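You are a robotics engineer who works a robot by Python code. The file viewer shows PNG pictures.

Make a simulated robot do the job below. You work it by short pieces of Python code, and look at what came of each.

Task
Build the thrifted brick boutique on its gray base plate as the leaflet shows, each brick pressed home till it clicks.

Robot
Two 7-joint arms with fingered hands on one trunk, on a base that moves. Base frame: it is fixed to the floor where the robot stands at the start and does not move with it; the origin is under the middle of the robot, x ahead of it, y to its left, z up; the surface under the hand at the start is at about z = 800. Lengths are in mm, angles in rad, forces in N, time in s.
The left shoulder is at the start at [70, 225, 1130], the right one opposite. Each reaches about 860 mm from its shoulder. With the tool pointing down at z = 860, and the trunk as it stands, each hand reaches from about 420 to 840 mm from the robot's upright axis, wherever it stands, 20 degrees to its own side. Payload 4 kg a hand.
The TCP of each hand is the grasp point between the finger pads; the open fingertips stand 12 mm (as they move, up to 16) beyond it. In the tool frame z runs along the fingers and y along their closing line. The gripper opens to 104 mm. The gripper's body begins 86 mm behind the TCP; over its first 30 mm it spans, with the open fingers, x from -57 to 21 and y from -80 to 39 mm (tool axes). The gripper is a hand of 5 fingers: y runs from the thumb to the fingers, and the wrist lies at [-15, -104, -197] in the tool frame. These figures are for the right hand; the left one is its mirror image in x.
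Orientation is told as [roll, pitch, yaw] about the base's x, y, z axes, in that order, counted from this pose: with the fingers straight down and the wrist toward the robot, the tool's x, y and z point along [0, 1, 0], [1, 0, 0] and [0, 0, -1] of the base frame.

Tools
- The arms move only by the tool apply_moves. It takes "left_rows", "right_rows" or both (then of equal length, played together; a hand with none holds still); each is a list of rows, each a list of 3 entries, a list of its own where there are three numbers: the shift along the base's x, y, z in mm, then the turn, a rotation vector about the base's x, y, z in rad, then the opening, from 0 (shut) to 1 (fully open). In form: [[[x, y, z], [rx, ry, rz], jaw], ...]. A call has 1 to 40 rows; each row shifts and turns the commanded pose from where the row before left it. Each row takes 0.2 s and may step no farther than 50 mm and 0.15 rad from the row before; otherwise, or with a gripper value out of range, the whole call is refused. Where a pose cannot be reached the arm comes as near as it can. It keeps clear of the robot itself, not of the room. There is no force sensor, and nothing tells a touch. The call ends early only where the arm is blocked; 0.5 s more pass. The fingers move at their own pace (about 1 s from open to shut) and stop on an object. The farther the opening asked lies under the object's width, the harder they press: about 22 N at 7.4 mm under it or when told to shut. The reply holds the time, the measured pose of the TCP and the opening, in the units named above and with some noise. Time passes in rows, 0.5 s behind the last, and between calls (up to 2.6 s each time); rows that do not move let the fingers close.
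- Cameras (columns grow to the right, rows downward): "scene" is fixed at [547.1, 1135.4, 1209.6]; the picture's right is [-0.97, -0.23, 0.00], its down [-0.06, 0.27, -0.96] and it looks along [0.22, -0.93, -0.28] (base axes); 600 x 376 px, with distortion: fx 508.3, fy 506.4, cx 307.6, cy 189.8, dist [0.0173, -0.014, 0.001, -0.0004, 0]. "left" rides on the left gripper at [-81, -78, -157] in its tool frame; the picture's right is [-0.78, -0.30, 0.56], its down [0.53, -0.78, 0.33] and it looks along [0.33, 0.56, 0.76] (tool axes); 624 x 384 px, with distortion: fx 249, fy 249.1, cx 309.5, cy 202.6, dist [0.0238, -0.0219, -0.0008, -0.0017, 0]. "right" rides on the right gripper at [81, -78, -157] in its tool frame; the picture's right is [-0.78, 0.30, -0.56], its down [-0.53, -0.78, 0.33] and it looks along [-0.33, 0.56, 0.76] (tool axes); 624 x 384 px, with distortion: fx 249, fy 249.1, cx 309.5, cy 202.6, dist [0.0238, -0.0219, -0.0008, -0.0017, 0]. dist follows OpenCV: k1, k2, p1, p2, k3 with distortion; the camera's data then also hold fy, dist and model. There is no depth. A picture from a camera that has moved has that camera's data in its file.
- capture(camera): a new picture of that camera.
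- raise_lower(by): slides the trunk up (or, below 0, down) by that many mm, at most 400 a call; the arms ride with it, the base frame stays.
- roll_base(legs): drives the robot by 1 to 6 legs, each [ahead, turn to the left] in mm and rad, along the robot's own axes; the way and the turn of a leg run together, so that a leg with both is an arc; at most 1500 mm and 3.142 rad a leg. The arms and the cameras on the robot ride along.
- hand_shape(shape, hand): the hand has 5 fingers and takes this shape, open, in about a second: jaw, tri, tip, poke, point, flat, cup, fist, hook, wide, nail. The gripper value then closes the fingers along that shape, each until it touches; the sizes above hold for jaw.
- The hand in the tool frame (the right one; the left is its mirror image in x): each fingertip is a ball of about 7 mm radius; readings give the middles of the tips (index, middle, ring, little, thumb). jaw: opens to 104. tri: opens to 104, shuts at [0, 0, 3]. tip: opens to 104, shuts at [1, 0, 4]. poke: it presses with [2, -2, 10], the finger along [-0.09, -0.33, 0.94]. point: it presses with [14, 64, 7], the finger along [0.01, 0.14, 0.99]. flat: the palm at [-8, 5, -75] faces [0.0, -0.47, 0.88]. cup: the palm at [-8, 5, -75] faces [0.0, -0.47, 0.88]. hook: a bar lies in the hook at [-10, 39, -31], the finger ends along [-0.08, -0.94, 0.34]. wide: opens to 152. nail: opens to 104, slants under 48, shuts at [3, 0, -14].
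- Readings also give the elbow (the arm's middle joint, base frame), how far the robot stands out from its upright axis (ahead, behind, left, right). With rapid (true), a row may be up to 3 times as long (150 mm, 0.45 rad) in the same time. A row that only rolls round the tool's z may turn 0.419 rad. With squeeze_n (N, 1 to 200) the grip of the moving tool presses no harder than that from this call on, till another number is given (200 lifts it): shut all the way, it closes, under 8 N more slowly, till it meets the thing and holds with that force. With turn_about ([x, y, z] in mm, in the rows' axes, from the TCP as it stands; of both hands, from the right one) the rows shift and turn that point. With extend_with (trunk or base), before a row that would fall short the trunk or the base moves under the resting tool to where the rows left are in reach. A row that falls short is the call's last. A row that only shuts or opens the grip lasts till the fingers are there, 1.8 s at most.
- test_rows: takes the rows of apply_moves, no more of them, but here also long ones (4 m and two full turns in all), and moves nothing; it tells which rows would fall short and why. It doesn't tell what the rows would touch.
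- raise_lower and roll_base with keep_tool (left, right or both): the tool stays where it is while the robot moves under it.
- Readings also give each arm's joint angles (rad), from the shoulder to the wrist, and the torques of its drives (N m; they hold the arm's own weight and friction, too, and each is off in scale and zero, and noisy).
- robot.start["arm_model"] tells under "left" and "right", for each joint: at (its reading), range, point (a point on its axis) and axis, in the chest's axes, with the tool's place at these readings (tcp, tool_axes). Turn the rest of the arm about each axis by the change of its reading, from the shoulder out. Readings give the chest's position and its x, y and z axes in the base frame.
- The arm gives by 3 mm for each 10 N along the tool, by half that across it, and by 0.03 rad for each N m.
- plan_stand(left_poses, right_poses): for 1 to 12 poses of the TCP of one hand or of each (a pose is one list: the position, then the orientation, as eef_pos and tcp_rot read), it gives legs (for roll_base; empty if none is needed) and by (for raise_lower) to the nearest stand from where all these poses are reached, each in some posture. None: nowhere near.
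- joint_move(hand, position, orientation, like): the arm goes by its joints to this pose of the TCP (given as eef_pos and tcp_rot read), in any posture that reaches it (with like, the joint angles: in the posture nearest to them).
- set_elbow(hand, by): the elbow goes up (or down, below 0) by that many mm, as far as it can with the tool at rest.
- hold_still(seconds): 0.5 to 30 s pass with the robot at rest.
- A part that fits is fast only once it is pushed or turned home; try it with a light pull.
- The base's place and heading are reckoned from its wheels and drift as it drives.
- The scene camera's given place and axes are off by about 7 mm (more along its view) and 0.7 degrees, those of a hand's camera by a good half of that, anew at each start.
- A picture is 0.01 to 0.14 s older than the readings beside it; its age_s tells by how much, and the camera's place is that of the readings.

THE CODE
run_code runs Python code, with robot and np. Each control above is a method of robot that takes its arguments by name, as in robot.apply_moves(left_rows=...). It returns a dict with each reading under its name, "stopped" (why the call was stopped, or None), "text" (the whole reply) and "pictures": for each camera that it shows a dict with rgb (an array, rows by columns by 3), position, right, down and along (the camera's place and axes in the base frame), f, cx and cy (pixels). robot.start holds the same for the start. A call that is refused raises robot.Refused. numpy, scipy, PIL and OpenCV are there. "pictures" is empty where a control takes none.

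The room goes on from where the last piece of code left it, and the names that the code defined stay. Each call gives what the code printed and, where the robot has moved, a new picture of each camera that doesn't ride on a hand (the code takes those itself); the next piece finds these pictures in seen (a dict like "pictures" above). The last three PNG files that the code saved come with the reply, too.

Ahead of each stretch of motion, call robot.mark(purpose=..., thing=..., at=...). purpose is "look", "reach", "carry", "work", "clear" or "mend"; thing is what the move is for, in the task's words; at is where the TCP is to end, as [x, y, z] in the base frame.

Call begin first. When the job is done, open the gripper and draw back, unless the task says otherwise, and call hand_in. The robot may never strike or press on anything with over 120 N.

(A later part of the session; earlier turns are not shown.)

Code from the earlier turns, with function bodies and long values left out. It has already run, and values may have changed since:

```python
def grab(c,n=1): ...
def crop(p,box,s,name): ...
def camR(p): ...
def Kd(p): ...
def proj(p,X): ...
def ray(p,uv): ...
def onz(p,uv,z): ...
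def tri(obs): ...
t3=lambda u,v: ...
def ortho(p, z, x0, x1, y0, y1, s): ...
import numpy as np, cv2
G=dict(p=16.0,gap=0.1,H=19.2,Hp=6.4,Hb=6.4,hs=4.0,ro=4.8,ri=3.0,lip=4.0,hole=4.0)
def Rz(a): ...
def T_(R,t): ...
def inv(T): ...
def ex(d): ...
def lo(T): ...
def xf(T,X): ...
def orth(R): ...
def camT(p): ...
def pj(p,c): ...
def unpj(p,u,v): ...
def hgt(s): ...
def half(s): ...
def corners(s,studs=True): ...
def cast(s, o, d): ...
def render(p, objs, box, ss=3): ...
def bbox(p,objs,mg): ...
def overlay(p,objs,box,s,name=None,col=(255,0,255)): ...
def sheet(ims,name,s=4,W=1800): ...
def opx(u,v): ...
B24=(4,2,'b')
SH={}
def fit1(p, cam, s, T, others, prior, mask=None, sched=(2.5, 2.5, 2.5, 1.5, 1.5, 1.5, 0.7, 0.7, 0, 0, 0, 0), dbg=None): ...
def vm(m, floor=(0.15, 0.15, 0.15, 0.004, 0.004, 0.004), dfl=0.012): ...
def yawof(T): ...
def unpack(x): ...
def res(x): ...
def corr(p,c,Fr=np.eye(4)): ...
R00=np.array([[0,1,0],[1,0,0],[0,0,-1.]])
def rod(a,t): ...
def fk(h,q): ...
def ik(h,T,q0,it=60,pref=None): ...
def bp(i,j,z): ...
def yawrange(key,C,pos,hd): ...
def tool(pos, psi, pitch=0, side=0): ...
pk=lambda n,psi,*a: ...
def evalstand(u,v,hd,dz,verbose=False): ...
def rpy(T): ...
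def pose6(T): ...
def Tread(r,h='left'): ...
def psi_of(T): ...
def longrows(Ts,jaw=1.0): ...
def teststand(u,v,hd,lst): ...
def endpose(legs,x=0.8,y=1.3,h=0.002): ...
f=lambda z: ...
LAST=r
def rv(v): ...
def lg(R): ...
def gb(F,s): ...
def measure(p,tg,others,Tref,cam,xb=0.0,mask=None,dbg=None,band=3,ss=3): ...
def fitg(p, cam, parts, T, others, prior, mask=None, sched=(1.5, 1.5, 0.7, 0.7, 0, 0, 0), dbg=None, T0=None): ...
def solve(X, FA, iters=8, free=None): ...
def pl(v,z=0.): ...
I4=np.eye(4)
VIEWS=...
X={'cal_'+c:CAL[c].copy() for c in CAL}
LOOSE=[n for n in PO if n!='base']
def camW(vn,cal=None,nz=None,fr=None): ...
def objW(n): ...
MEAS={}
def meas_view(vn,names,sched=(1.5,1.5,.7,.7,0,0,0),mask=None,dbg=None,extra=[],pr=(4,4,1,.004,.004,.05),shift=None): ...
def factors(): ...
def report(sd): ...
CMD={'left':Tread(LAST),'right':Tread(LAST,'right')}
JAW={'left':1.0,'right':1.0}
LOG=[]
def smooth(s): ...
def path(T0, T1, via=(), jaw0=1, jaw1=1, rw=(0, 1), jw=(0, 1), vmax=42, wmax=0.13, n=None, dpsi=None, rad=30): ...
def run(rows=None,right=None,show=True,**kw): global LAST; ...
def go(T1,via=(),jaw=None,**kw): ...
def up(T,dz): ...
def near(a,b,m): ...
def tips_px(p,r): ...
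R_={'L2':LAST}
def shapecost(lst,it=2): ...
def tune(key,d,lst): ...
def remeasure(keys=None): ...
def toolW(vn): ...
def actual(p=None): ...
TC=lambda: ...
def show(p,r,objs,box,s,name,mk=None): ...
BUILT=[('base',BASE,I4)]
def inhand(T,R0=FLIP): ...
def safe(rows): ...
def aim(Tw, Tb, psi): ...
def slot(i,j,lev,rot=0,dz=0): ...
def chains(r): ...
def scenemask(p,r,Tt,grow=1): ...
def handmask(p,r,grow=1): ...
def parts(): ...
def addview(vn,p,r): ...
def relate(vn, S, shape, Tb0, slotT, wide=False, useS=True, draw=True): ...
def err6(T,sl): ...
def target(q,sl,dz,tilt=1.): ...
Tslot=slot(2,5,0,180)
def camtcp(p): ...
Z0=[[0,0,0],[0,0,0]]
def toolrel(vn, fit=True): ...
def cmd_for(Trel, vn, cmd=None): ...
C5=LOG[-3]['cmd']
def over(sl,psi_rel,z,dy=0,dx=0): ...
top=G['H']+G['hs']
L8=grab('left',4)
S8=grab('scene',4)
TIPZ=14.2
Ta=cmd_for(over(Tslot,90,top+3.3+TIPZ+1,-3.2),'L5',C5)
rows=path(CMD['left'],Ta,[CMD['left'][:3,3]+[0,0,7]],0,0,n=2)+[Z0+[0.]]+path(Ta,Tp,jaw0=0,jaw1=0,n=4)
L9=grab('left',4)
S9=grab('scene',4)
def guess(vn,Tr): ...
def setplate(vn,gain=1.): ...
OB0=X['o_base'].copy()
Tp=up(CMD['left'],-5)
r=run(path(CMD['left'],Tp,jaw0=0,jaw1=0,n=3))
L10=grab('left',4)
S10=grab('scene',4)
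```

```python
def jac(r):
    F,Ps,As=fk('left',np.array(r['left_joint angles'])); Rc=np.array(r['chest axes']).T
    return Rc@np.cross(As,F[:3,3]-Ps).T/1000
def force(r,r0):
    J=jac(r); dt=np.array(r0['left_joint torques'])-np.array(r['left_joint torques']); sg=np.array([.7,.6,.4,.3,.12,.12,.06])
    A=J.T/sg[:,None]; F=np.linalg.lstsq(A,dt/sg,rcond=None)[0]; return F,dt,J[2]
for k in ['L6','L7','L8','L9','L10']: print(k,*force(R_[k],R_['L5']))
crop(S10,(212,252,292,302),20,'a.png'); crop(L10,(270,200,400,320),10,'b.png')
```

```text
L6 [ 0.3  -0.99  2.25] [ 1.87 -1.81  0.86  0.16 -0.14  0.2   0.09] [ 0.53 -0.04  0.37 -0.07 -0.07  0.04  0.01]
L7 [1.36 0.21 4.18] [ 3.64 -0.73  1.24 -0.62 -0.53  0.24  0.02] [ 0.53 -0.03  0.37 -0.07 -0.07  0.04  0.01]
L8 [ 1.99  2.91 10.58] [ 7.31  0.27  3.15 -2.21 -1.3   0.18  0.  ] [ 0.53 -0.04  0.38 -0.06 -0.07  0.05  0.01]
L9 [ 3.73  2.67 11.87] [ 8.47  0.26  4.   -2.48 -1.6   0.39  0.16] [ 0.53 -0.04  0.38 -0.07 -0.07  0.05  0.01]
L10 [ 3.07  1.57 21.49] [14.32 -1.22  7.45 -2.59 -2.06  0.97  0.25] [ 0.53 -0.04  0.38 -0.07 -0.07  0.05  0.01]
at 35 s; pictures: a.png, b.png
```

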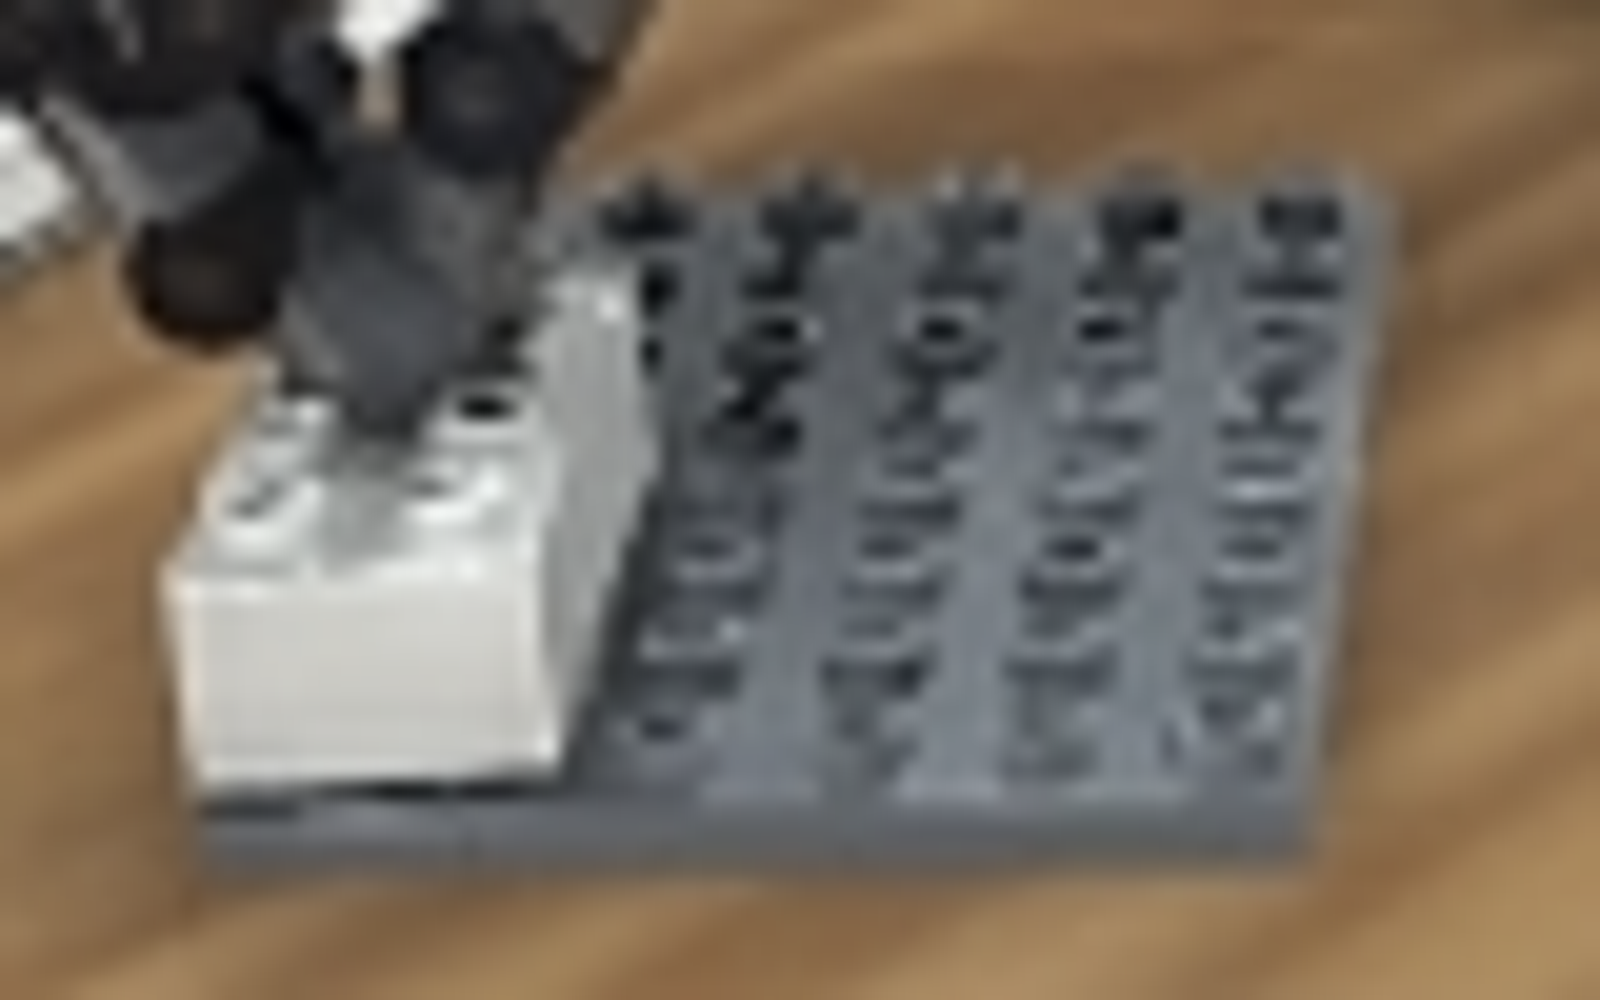

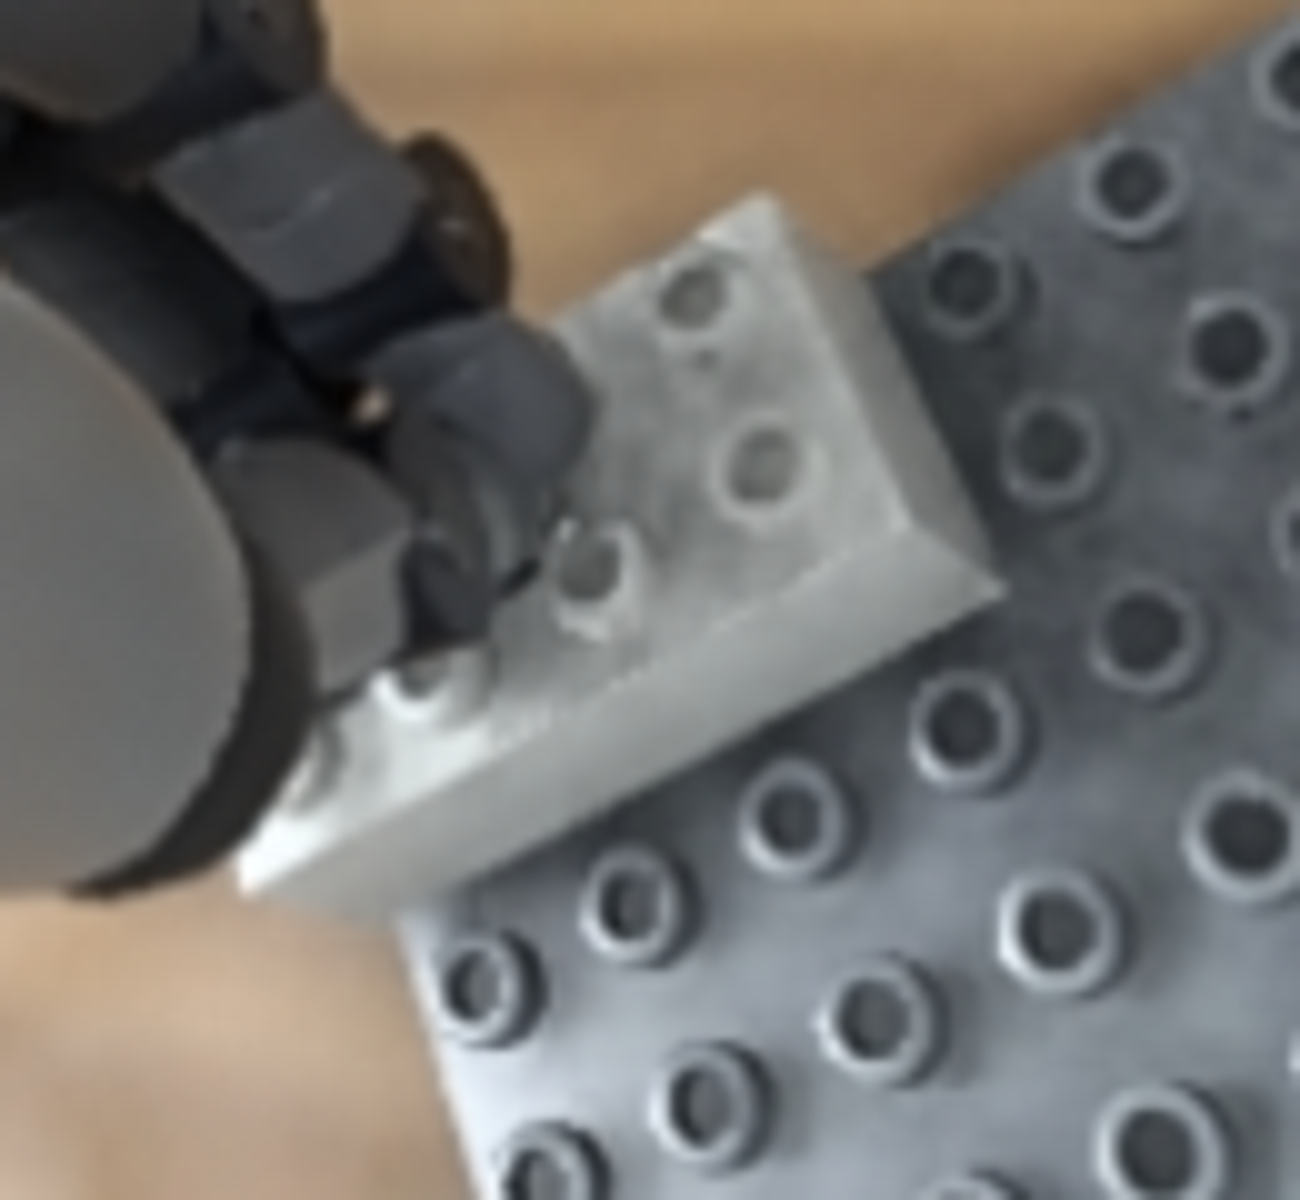

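```python
Tp=up(CMD['left'],-7)
r=run(path(CMD['left'],Tp,jaw0=0,jaw1=0,n=3)); print(r['left_fingertips'],force(r,R_['L5'])[0])
L11=grab('left',4); S11=grab('scene',4); addview('L11',L11,r)
q=relate('L11',S11,B24,guess('L11',up(Tslot,.5)),Tslot,wide=False)
print('tool',toolrel('L11')[:3,3]-Tslot[:3,3],'minus cmd',(objW('base')@toolrel('L11'))[:3,3]-CMD['left'][:3,3])
```

```text
t 35.5 stopped None tcp [868.9 386.5 840.7] psi 13.4 err [ 2.66 -3.1  20.9   0.14 -1.66  0.3 ] w 0.0 trunk 1132.3
[[-7.2, 3.7, 1.8], [8.6, 0.9, 3.1], [24.9, -4.6, -64.8], [36.5, -4.6, -70.1], [0.3, -0.2, 1.8]] [-1.27  3.55 29.38]
 hand cam: [-1.36  3.85  3.59  3.98  4.79 -1.94] cost 1.10
 scene   : [-1.25  2.    2.3   2.13  1.53 -2.5 ] cost 1.58 n 718
 fused   : [-0.84  3.34  2.81  3.68  4.02 -2.06] sd [0.29 0.23 0.4 ] | in hand [ 1.63 -6.66 33.7 ] | plate moved [ 1.44  1.48  1.07  0.21 -0.21  0.  ]
tool [ 2.23  2.37 36.7 ] minus cmd [ 3.54  0.32 19.37]
at 36 s; pictures: scene, fit.png
```

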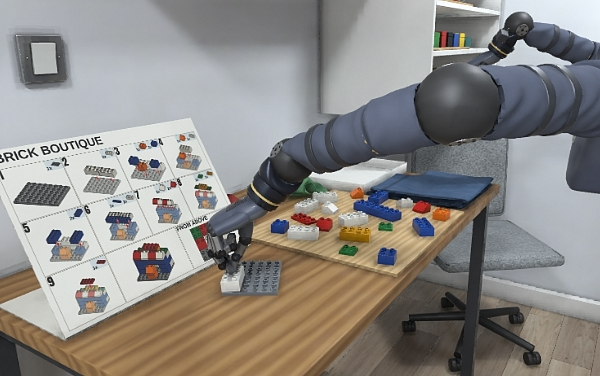

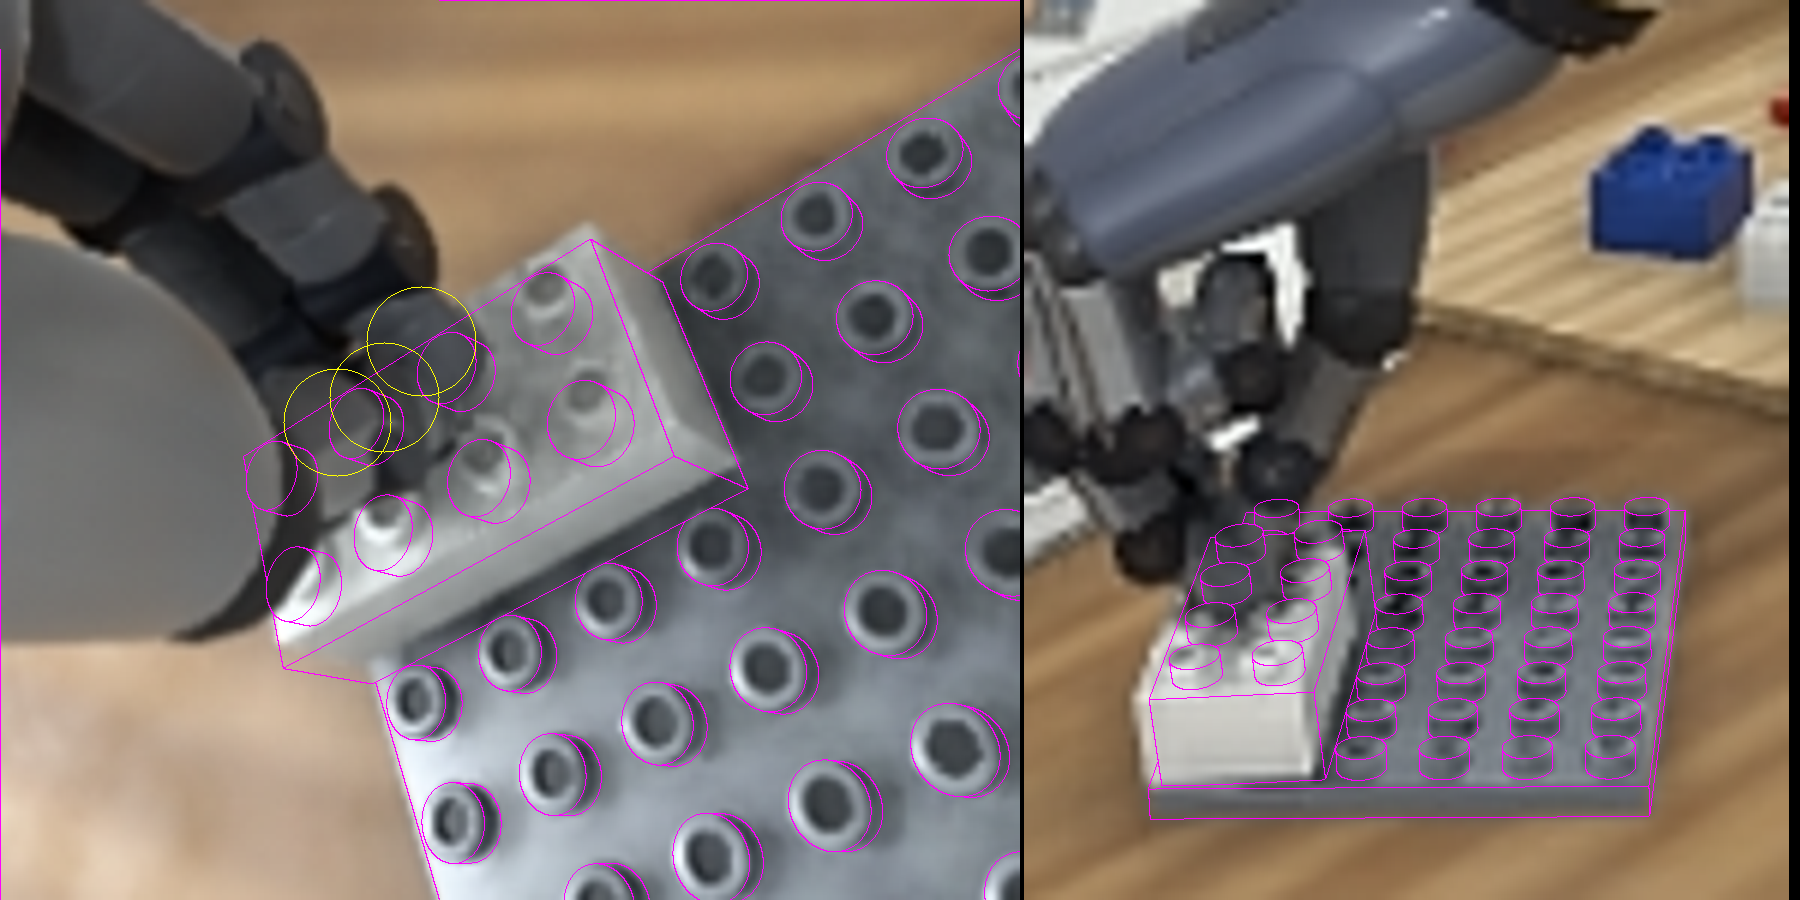

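```python
def relate(vn,S,shape,Tb0,slotT,wide=False,useS=True,draw=True,rel=None,quiet=False):
    # pose of the held (Tb0: guesses in the hand) or placed (rel: guesses on the structure) brick against the structure
    v=VIEWS[vn]; p=v['p']; mk=v['mask']; r=R_[vn]; C0=inv(camW(vn))@objW('base')
    Tc0=inv(TC())@Tb0 if rel is None else C0@rel[0]
    ms=fitg(p,'left',parts(),C0,[(shape,Tc0)],[3,3,2.5,.003,.003,.02],mk,(2.5,1.5,1,.5,0) if wide else (1.5,1,.5,0)); Cs=ms['T']; st=[(s,Cs@t) for s,t in parts()]
    if rel is None: ini=[T_(I4[:3,:3],inv(TC())[:3,:3]@[0,0,dz])@Tc0 for dz in((0,3,-3,6) if wide else (0,))]
    else: ini=[Cs@t for t in rel]
    cand=[fitg(p,'left',[(shape,I4)],t,st,[3,3,3,.06,.06,.05],mk,(1.2,1,.7,.5,0,0,0,0) if rel is None else (.7,.5,0,0,0,0)) for t in ini]
    mb=min([c for c in cand if c],key=lambda m:m['cost'])
    ms=fitg(p,'left',parts(),Cs,[(shape,mb['T'])],[3,3,2.5,.003,.003,.02],mk,(0,0),T0=C0); Cs=ms['T']
    MEAS[vn,'base']=ms; T1=inv(Cs)@mb['T']; vs=[(Cs,vm(mb,floor=(.1,.1,.1,.006,.006,.003),dfl=.005))]; ims=[]
    e=lambda T:err6(T,slotT)
    print(' hand cam:',e(T1),'cost %.2f'%mb['cost'],'structure cost %.2f'%ms['cost'])
    if useS:
        Tt=objW('base')@inv(Cs)@inv(TC()); sm=scenemask(S,r,Tt); C2=inv(camW('S0'))@objW('base')
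        m2=fitg(S,'scene',parts(),C2,[(shape,C2@T1)],[1.5,3.,1.,.001,.001,.02],sm,(1,.5,0,0)); C2=m2['T'] if m2 else C2
        m3=fitg(S,'scene',[(shape,I4)],C2@T1,[(s,C2@t) for s,t in parts()],[1,2,2,.03,.03,.02],sm,(.7,0,0,0)) if m2 else None
        if m3 and m3['n']>120: vs.append((C2,vm(m3,floor=(.3,.3,.3,.01,.01,.01),dfl=.01))); print(' scene   :',e(inv(C2)@m3['T']),'cost %.2f n %d'%(m3['cost'],m3['n']))
    Z={'d':np.zeros(6)}; FA=[(lambda d,C=C,v=v:v['L']@(lo(v['Ti']@C@T1@ex(d))-v['d']),['d'],False) for C,v in vs]+[(lambda d:d/[5,5,5,.05,.05,.05],['d'],False)]
    sd,_=solve(Z,FA,4); T1=T1@ex(Z['d']); Tb=TC()@Cs@T1
    print(' fused   :',e(T1),'sd',sd['d'][:3],'| in hand',Tb[:3,3],'| plate',(lo(inv(objW('base'))@camW(vn)@Cs)*[1,1,1,57,57,57])[[0,1,2,5]])
    if draw:
        ob=[(s,Cs@t) for s,t in parts()]+[(shape,Cs@T1)]; c=pj(p,(Cs@T1)[:3,3])[0].astype(int); x0=int(np.clip(c[0]-85,0,624-170)); y0=int(np.clip(c[1]-80,0,384-150))
        ims.append(show(p,r,ob,(x0,y0,x0+170,y0+150),6,None))
        if useS: ims.append(overlay(S,[(s,C2@t) for s,t in parts()]+[(shape,C2@T1)],(208,205,293,305),9))
        sheet(ims,'fit.png',1)
    return dict(T=T1,Tb=Tb,Cs=Cs,e=e(T1))
q=relate('L11',S11,B24,None,Tslot,rel=[Tslot,Tslot@ex(np.array([0,0,1.5,.06,-.035,0]))])
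```

```text
hand cam: [ 0.14  0.45  2.81  5.   -1.52  0.47] cost 0.76 structure cost 1.31
 scene   : [ 0.55  0.08  2.08  4.58 -0.5  -0.05] cost 0.98 n 684
 fused   : [ 0.46  0.07  1.85  4.96 -1.29  0.41] sd [0.2  0.19 0.32] | in hand [ 2.96 -3.43 34.75] | plate [ 1.47  1.48  1.08 -0.  ]
at 36 s; pictures: fit.png
```

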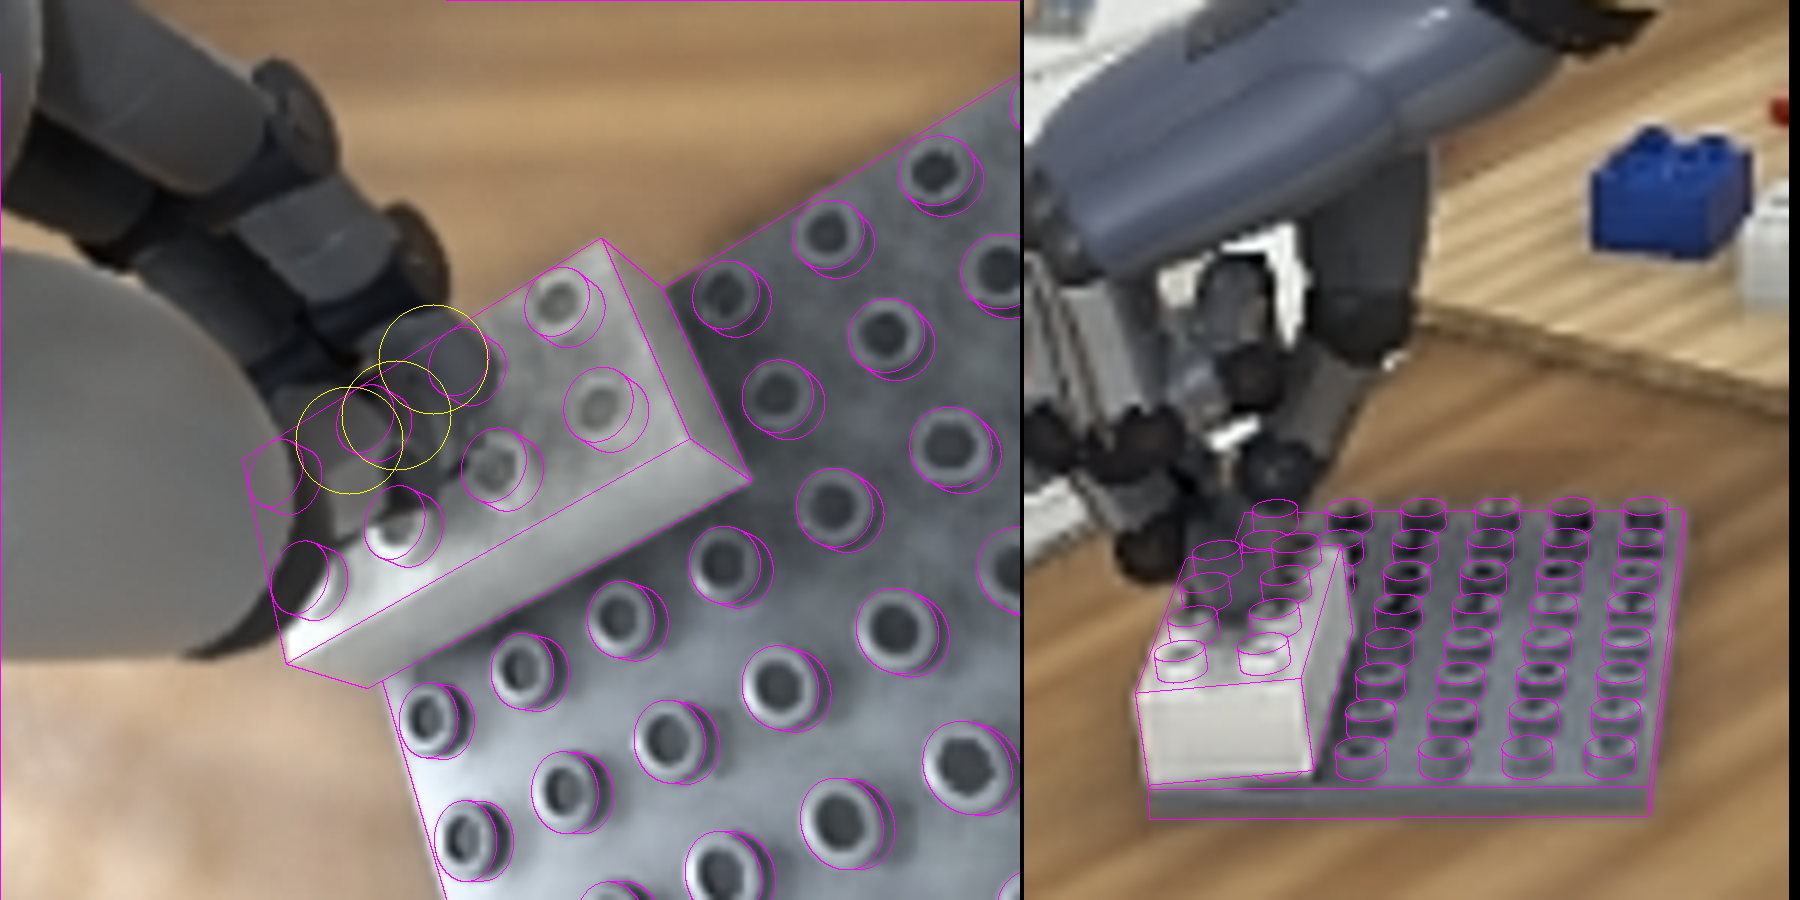

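```python
BIAS=np.array([0.15,1.0,-1.3])   # true tool minus command, in free air at the plate
def cmdrel(Trel): T=objW('base')@Trel; T=T.copy(); T[:3,3]-=BIAS; return T
Ta=cmdrel(over(Tslot,90,top+3.3+TIPZ+3,-7.5)); print(Ta[:3,3],CMD['left'][:3,3])
robot.mark(purpose='work',thing='white 2x4 brick (step 2)',at=Ta[:3,3].tolist())
r=run(path(CMD['left'],Ta,[np.r_[CMD['left'][:2,3],Ta[2,3]]],0,0,n=4,rad=3)); print(r['left_fingertips'],force(r,R_['L5'])[0])
def look(vn,n=4):
    global Sp
    p=grab('left',n); Sp=grab('scene',n); addview(vn,p,LAST); return p
def toolinfo(vn,sl): print(' tool',toolrel(vn)[:3,3]-sl[:3,3],'minus cmd',(objW('base')@toolrel(vn))[:3,3]-CMD['left'][:3,3])
look('L12'); q=relate('L12',Sp,B24,None,Tslot,rel=[Tslot,q['T'],up(Tslot,3)]); toolinfo('L12',Tslot)
```

```text
[859.51 388.76 847.73] [866.24 389.6  819.8 ]
t 36.7 stopped None tcp [858.7 389.9 849. ] psi 13.7 err [-0.81  1.14  1.27  0.35 -0.21  0.05] w 0.0 trunk 1132.0
[[-7.3, 5.0, 3.6], [8.1, -0.3, 3.6], [24.9, -4.6, -64.8], [36.5, -4.6, -70.1], [-0.4, 0.1, 2.6]] [ 1.31  0.26 -1.08]
 hand cam: [ 0.25 -0.04  1.54  1.71 -1.21  0.37] cost 0.70 structure cost 1.27
 scene   : [ 0.43  0.14  1.86  2.81  0.02 -0.19] cost 1.05 n 740
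 fused   : [ 0.21 -0.04  1.49  1.95 -1.    0.32] sd [0.2  0.18 0.34] | in hand [-1.61  7.32 44.37] | plate [ 1.22 -0.99  1.4   0.21]
 tool [-1.32 -7.4  45.86] minus cmd [-0.07  2.31  0.6 ]
at 37 s; pictures: scene, fit.png
```

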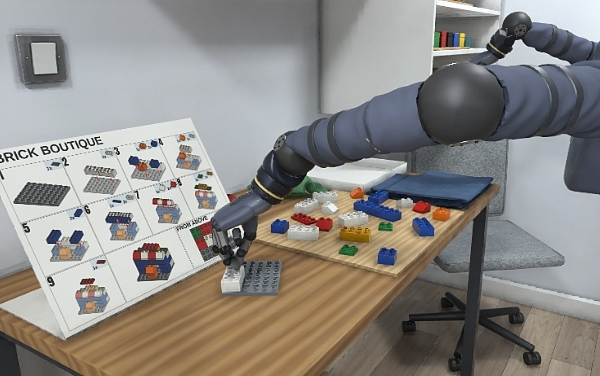

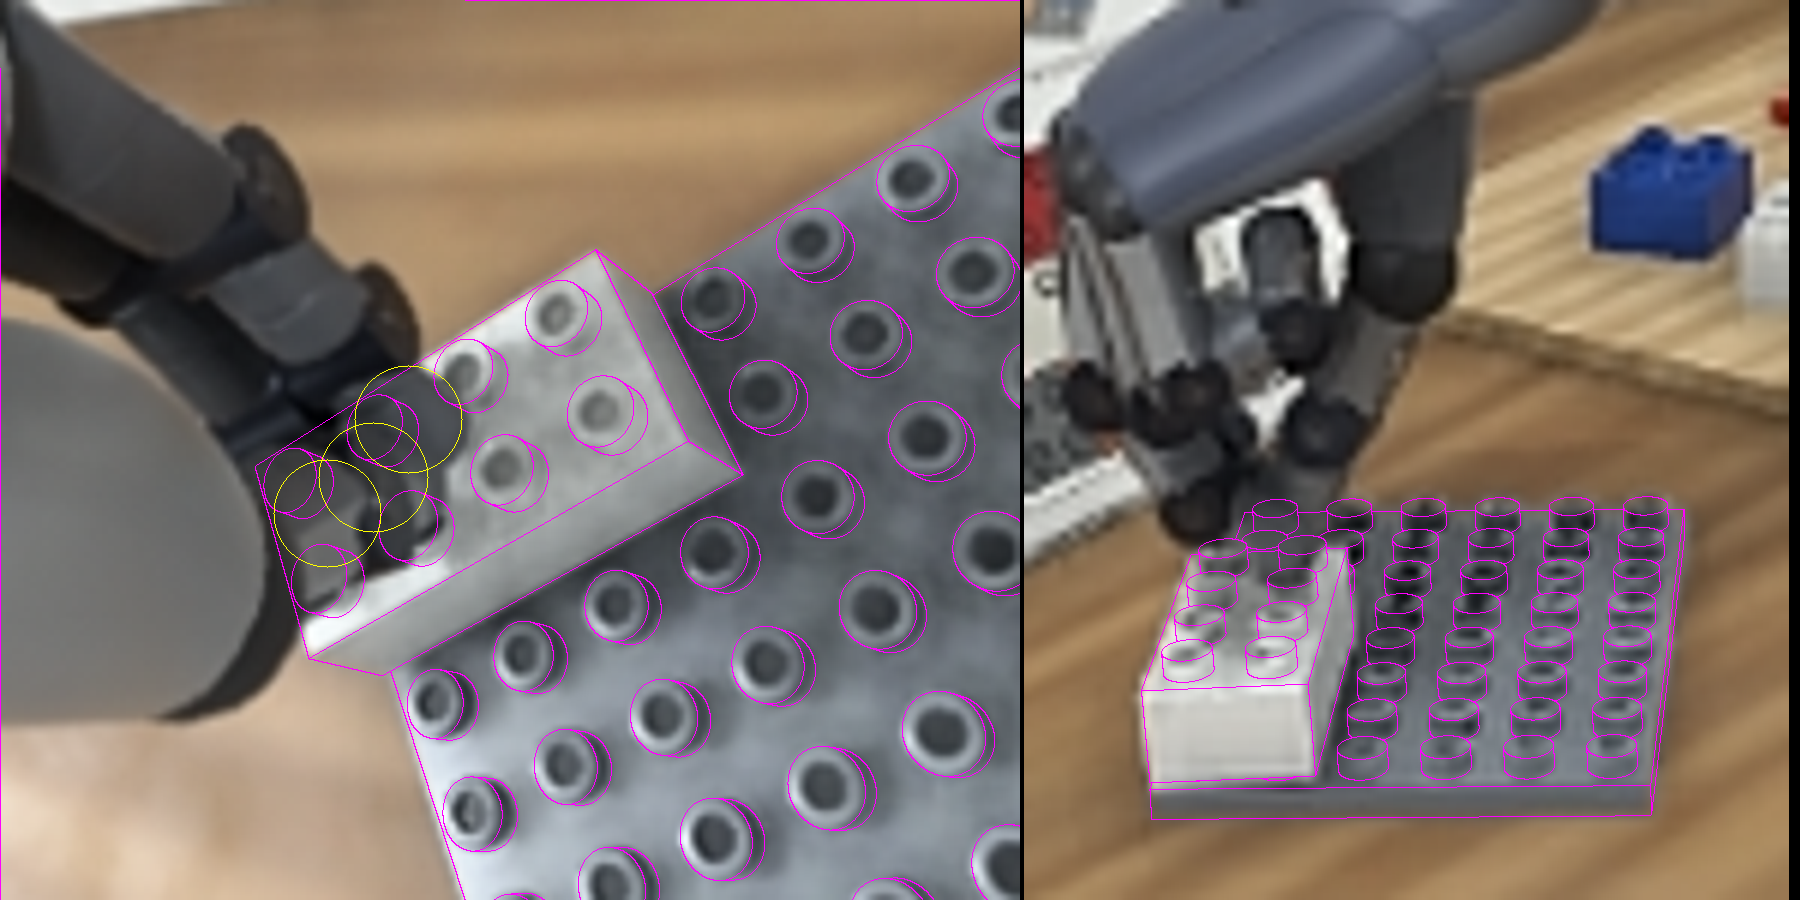

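```python
Tp=up(CMD['left'],-35)
robot.mark(purpose='work',thing='white 2x4 brick (step 2)',at=Tp[:3,3].tolist())
r=run(path(CMD['left'],Tp,jaw0=0,jaw1=0,n=6)); print(r['left_fingertips'],force(r,R_['L5'])[0])
look('L13'); q=relate('L13',Sp,B24,None,Tslot,rel=[Tslot,q['T']]); toolinfo('L13',Tslot)
```

```text
t 38.8 stopped None tcp [858.8 388.4 839.9] psi 14.0 err [-0.71 -0.36 27.17  0.65 -0.96  0.39] w 0.0 trunk 1132.6
[[-7.3, 5.0, 3.6], [9.5, -0.3, 3.4], [24.9, -4.6, -64.8], [36.5, -4.6, -70.1], [-0.1, 0.4, 2.2]] [-8.87  9.66 42.48]
 hand cam: [ 0.51 -0.47 -0.57  0.65 -0.75  0.29] cost 0.71 structure cost 1.29
 scene   : [ 0.77 -0.07 -0.01  0.89 -0.67  0.68] cost 0.91 n 646
 fused   : [ 0.39 -0.29 -0.21  0.71 -0.81  0.37] sd [0.22 0.2  0.36] | in hand [-1.24  8.   36.31] | plate [0.17 0.16 1.18 0.16]
 tool [-1.12 -8.33 35.97] minus cmd [-0.92  1.89 25.7 ]
at 39 s; pictures: scene, fit.png
```

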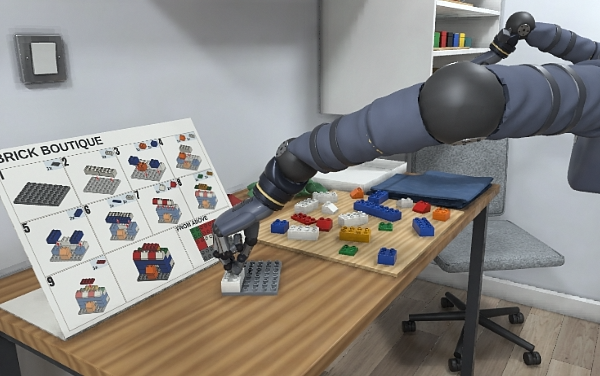

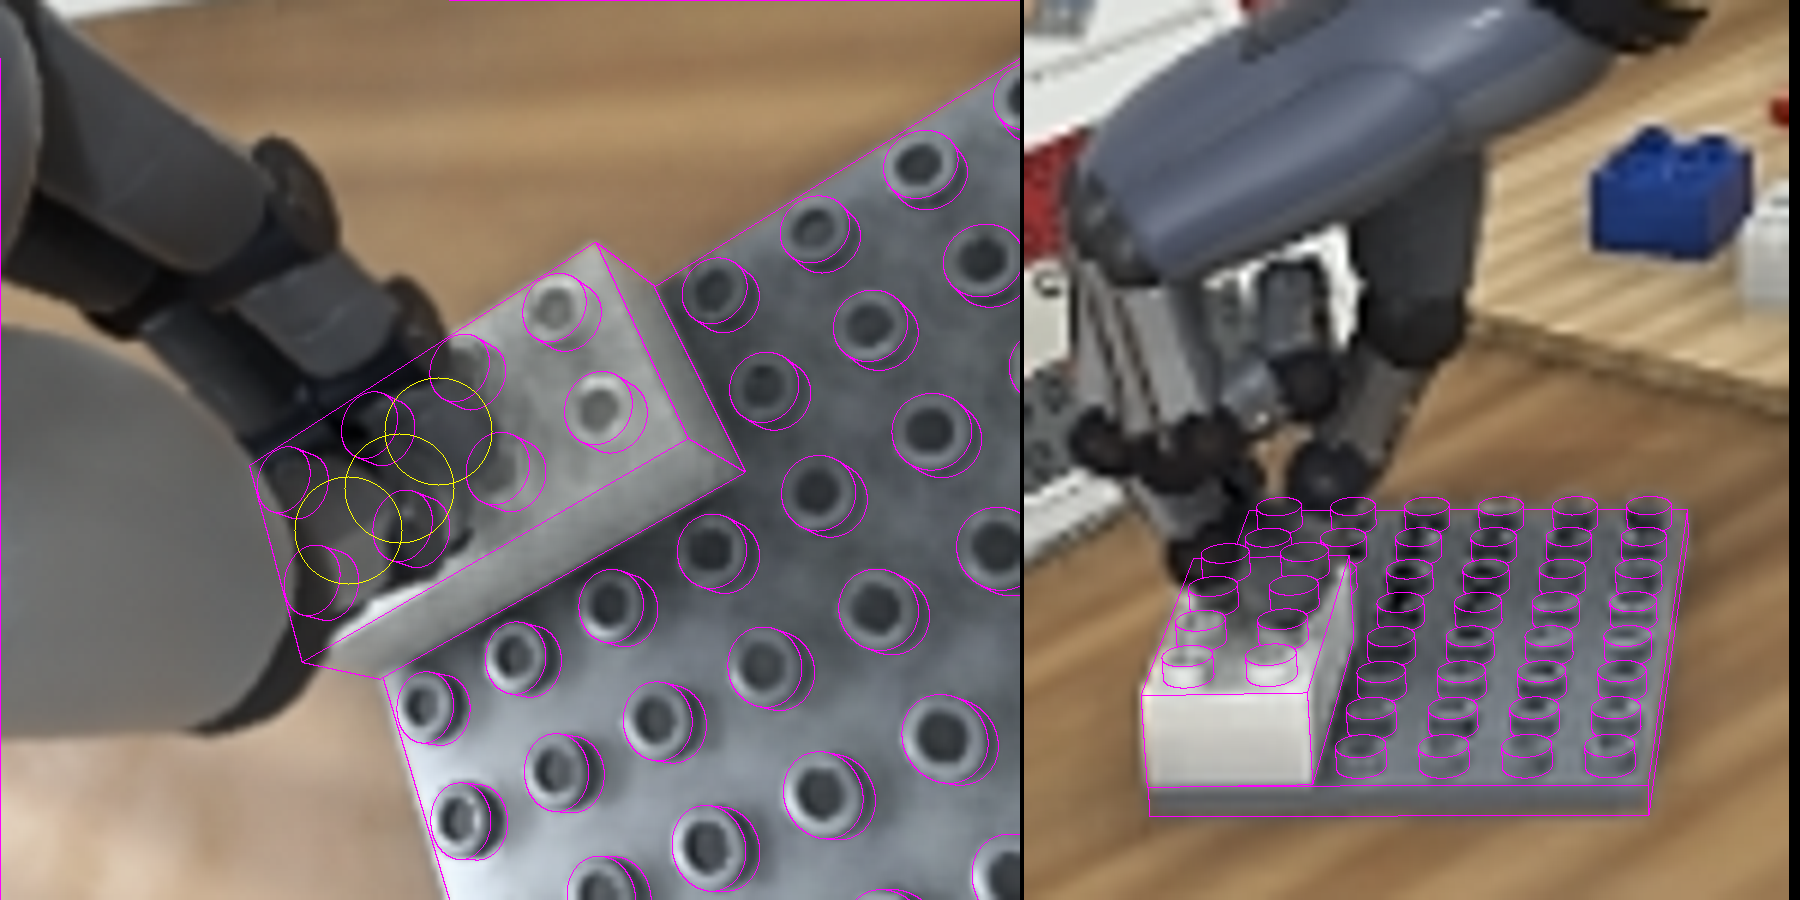

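```python
BUILT.append(('w1',B24,Tslot))
OBnow=X['o_base'].copy(); X['o_base']=OB0.copy()
ALLM=dict(MEAS); 
for k in list(MEAS):
    if k[0] in('L7','L8','L9','L10','L11','L12','L13'): del MEAS[k]
for vn in('L10','L12','L13'): MEAS[vn,'base2']=ALLM[vn,'base']
X['o_base2']=OBnow.copy()
_f0=factors
def factors2():
    FA=_f0(); FA.append((lambda z:(z-809.8)/.2,['zB'],False)); return FA
sd,cs=solve(X,factors2(),10); report(sd); print(X['o_base'],X['o_base2'])
for vn in VIEWS:
    if any(k[0]==vn for k in MEAS): print(vn,X['v_'+vn][:3],X['v_'+vn][3:]*1000)
X['o_base0']=X['o_base'].copy(); X['o_base']=X['o_base2'].copy(); BAM=dict(MEAS); MEAS.update(ALLM)
for vn in('L5','L8','L9','L10','L11','L12','L13'): print(vn,toolrel(vn)[:3,3]-Tslot[:3,3])
# joint compliance from the presses
def jac6(r):
    F,Ps,As=fk('left',np.array(r['left_joint angles'])); Rc=np.array(r['chest axes']).T
    return np.vstack([Rc@np.cross(As,F[:3,3]-Ps).T,Rc@As.T])
A=[];b=[]
def defl(l): T=Tread(l['r']); return np.r_[T[:3,3]-l['cmd'][:3,3],lg(T[:3,:3]@l['cmd'][:3,:3].T)]
LG={vn:[l for l in LOG if l['r']['t']==R_[vn]['t']][0] for vn in('L5','L6','L7','L8','L9','L10','L11','L12','L13')}
d0=(defl(LG['L5'])+defl(LG['L12']))/2; t0_=(np.array(R_['L5']['left_joint torques'])+np.array(R_['L12']['left_joint torques']))/2
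w=np.array([1,1,1,400,400,400.])
for vn in('L8','L9','L10','L11','L13'):
    A.append(w[:,None]*jac6(R_[vn])*(t0_-np.array(R_[vn]['left_joint torques']))); b.append(w*(defl(LG[vn])-d0))
from scipy.optimize import nnls
A=np.vstack(A);b=np.concatenate(b); c,_=nnls(np.vstack([A,np.eye(7)*300]),np.r_[b,np.full(7,.002)*300]); CJ=c; print('compliance',c*1000,'resid',(A@c-b).reshape(-1,6))
def pressdir(r):
    J=jac6(r); d=J[:3]@(CJ*(J[2]/1000)); return d
print(pressdir(R_['L13']),pressdir(R_['L3']))
```

```text
cal_left [-1.88 -1.04 -0.46] [-0.15  0.15  0.1 ] sd [0.28 0.36 0.41] [0.05 0.04 0.06]
cal_right [-0.27 -5.61 -3.65] [-0.23 -0.22 -0.54] sd [0.92 0.8  0.63] [0.08 0.08 0.08]
cal_scene [ -3.37  -2.98 -16.97] [-0.05 -0.24  0.33] sd [1.48 0.92 1.2 ] [0.05 0.09 0.05]
fr [-0.5512, -2.9409, 0.0076] [0.5038, 0.7735, 0.0009]
s [0.9988] [0.0015]
zB [809.7607] [0.1989]
zT [800.0689] [0.3224]
[845.48 353.21  -1.34] [843.69 352.93  -1.33]
L0 [-0.2  -0.08 -0.3 ] [-0.16  0.16  0.39]
R0 [ 0.16  0.06 -0.21] [ 0.26  0.73 -0.11]
S0 [-0. -0. -0.] [-0. -0.  0.]
L1 [-0.11  0.48  0.59] [0.7  0.56 0.59]
R1 [-0.09  0.01  0.15] [ 0.5  -1.06 -0.2 ]
L2 [ 0.24 -0.24  0.35] [ 0.61 -0.78 -0.15]
L3 [-0.48 -0.15 -0.52] [-0.35 -1.32 -1.14]
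L4 [ 0.22  0.01 -0.34] [-1.11  0.03  0.52]
L5 [ 0.68 -0.34 -0.05] [0.43 0.5  0.32]
L6 [-0.34  0.33  0.06] [ 0.06  0.08 -0.44]
L10 [-0.49 -0.22  0.24] [ 0.18 -0.01 -0.23]
L12 [ 0.6   0.49 -0.21] [-0.19  0.45  0.07]
L13 [-0.11 -0.27  0.13] [0.19 0.24 0.11]
L5 [-0.85  1.94 40.37]
L8 [-0.21  2.01 36.07]
L9 [ 1.28  1.01 35.07]
L10 [ 2.55  1.33 34.37]
L11 [ 2.28  2.35 33.14]
L12 [-1.38 -7.55 42.31]
L13 [-1.18 -8.44 32.41]
compliance [1.53 1.43 0.   0.   0.69 3.   5.39] resid [[-0.38 -0.31  0.26 -1.57 -0.41 -1.66]
 [ 2.1   0.17 -1.76 -2.08  0.35 -1.58]
 [ 3.62 -0.79 -1.88 -2.3  -1.62 -1.12]
 [ 4.51  1.31 -5.8  -2.4   0.3  -1.69]
 [ 9.03  0.95 -8.98 -5.22 -6.29 -0.52]]
[ 0.25 -0.12  0.44] [ 0.16 -0.13  0.22]
at 39 s; pictures: none, as the robot has not moved
```

```python
b5=(pl(X['o_base0'],X['zT'][0])@toolrel('L5'))[:3,3]-LG['L5']['cmd'][:3,3]; b12=(objW('base')@toolrel('L12'))[:3,3]-LG['L12']['cmd'][:3,3]; print(b5,b12)
BIAS=(b5+b12)/2
BP=np.array([0.,0.3,.8])  # true minus command over the board
def pickpose(n,psi_near,sym,rel,h=11.,dx=0,dy=0,pitch=0,side=0):
    # rel: tool heading minus brick yaw; h: height of the tips' middles over the board
    psi=near(np.degrees(X['o_'+n][2])+rel,psi_near,sym); T=tool(objW(n)[:3,3]+[0,0,h],psi,pitch,side)
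    return T@T_(I4[:3,:3],[dx,dy,-3.3])
def reach(n,Tg,jaw,what,zsafe=885,sq=7,close=0.,rise=None,dpsi=None,jw=(.12,.6)):
    Tc=Tg.copy(); Tc[:3,3]-=BP; p0=CMD['left'][:3,3]; zs=max(zsafe,p0[2]+(rise or 0))
    if dpsi is None: dpsi=psi_of(Tc)-psi_of(CMD['left'])
    rows=path(CMD['left'],Tc,[np.r_[p0[:2],zs],np.r_[Tc[:2,3],max(Tc[2,3]+60,880)]],JAW['left'],jaw,rw=(.18,.82),jw=jw,dpsi=dpsi,rad=32)
    if close is not None: rows+=[Z0+[close]]
    safe(rows); robot.mark(purpose='reach',thing=what,at=Tg[:3,3].tolist())
    r=run(rows,squeeze_n=sq); print(len(rows),'rows; tips',r['left_fingertips']); return r
def held(vn,n,Tg,draw=True):
    p=look(vn); mk=VIEWS[vn]['mask']; Tb0=inv(Tg)@objW(n); Ci=inv(camW(vn))
    m=min([fitg(p,'left',[(SH[n],I4)],inv(TC())@T_(I4[:3,:3],[0,dy,0])@Tb0,[(SH[k],Ci@objW(k)) for k in LOOSE if k!=n],[3,3,1.5,.04,.04,.05],mk,(1.5,1.2,1,.5,0,0,0)) for dy in(0,-2.5)],key=lambda m:m['cost'])
    Tb=TC()@m['T']; print(' in hand',Tb[:3,3],'turn',np.degrees(lg(Tb[:3,:3]@Tb0[:3,:3].T)),'planned',Tb0[:3,3],'cost %.2f'%m['cost'])
    if draw: show(p,LAST,[(SH[n],m['T'])],(240,160,410,320),6,'fit.png')
    return Tb
Tg=pickpose('w3',-50,180,90); print(Tg[:3,3],psi_of(Tg))
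r=reach('w3',Tg,.46,'white 2x4 brick (step 2)',zsafe=895)
Tb=held('G2','w3',Tg)
```

```text
[-0.34  1.12 -0.96] [-0.19  2.2   1.01]
[709.75  41.45 824.06] -49.77995264138718
t 44.7 stopped None tcp [709.   41.3 823.9] psi -49.5 err [-0.75  0.15  0.64  0.04 -0.49  0.28] w 21.5 trunk 1131.0
22 rows; tips [[-9.5, 15.2, 4.7], [7.9, 18.4, 3.9], [24.7, -6.9, -55.2], [37.1, -7.9, -62.0], [0.2, -22.2, 3.4]]
 in hand [ 0.46 -3.02 14.93] turn [0.05 0.05 4.92] planned [ 0.   0.  14.3] cost 0.90
at 45 s; pictures: scene, fit.png
```

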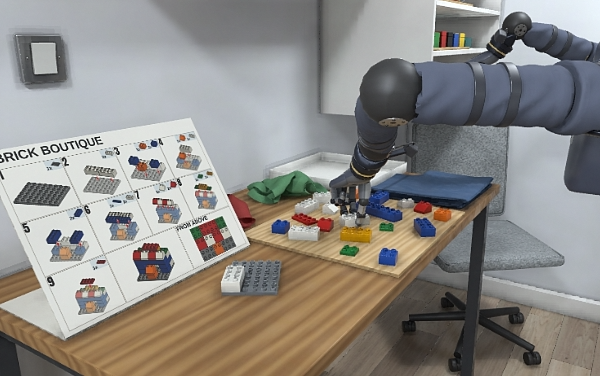

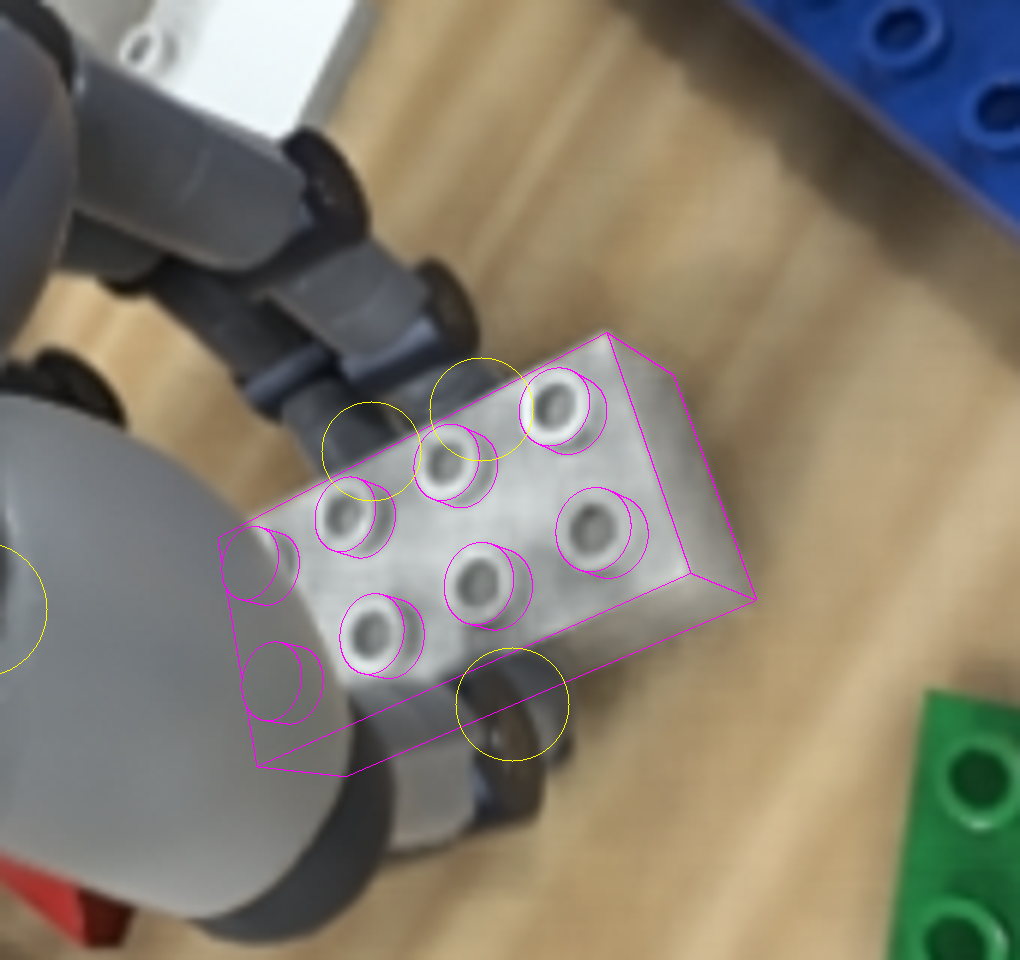

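```python
def carry(n,Tb,sl,off,psi,what,zs=None,dpsi=None,rw=(.15,.85),lift=55,purpose='carry'):
    Tw=objW('base')@T_(I4[:3,:3],off)@sl@inv(Tb); print(' hover psi %.1f'%psi_of(Tw)); assert abs((psi_of(Tw)-psi+180)%360-180)<15
    Tc=Tw.copy(); Tc[:3,3]-=BIAS; p0=CMD['left'][:3,3]
    z1=p0[2]+lift; z2=Tc[2,3]+35 if zs is None else zs
    if dpsi is None: dpsi=psi_of(Tc)-psi_of(CMD['left'])
    rows=path(CMD['left'],Tc,[np.r_[p0[:2],max(z1,z2-15)],np.r_[Tc[:2,3],z2]],JAW['left'],JAW['left'],rw=rw,dpsi=dpsi,rad=28)
    safe(rows); robot.mark(purpose=purpose,thing=what,at=Tw[:3,3].tolist()); r=run(rows); print(len(rows),'rows; tips',r['left_fingertips'])
    if n in LOOSE: LOOSE.remove(n)
    return r
def slotfor(i,j,lev,Tb,psi,rots=(0,180)):
    return min([slot(i,j,lev,k) for k in rots],key=lambda s:abs((psi_of(objW('base')@s@inv(Tb))-psi+180)%360-180))
Tslot=slotfor(6,5,0,Tb,13)
r=carry('w3',Tb,Tslot,[7,0,17],13,'white 2x4 brick (step 2)')
look('H2'); q=relate('H2',Sp,B24,Tb,Tslot,wide=True); toolinfo('H2',Tslot)
def checkbrick(vn,name,extra=[],S=None):
    # free fit of one built brick against the others
    p=VIEWS[vn]['p']; mk=VIEWS[vn]['mask']; Cs=MEAS[vn,'base']['T']; s,t=[(s,t) for n,s,t in BUILT if n==name][0]; rest=[(a,b) for n,a,b in BUILT if n!=name]
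    m=fitg(p,'left',rest,Cs,[(s,Cs@t)]+extra,[1,1,1,.003,.003,.01],mk,(0,0,0)); Cs=m['T']
    m=fitg(p,'left',[(s,I4)],Cs@t,[(a,Cs@b) for a,b in rest]+extra,[.15,.15,3,.05,.05,.004],mk,(.5,0,0,0,0))
    if m: print(' check',name,err6(inv(Cs)@m['T'],t),'n',m['n'])
checkbrick('H2','w1',[(B24,q['Cs']@q['T'])])
```

```text
hover psi 18.7
t 53.0 stopped None tcp [887.4 322.2 839. ] psi 18.6 err [ 0.29  0.49  0.66  0.33 -0.26 -0.11] w 17.0 trunk 1126.9
20 rows; tips [[-9.0, 13.9, 4.8], [9.0, 16.5, 3.8], [26.2, -5.3, -66.3], [37.8, -5.4, -70.7], [1.3, -21.2, 2.7]]
 hand cam: [-5.49 -0.66 17.19  0.37 -1.42  0.11] cost 1.14 structure cost 1.57
 scene   : [-5.68  0.01 18.65  0.77 -3.34  0.08] cost 1.31 n 387
 fused   : [-6.06 -0.16 18.45  0.45 -1.84  0.17] sd [0.24 0.22 0.4 ] | in hand [-0.09 -4.16 12.41] | plate [ 2.25 -0.77  1.42  0.06]
 tool [ 5.74  4.29 30.87] minus cmd [ 0.61  3.37 -1.04]
 check w1 [-0.01 -0.04 -0.51  0.56 -0.91 -0.06] n 173
at 53 s; pictures: scene, fit.png
```

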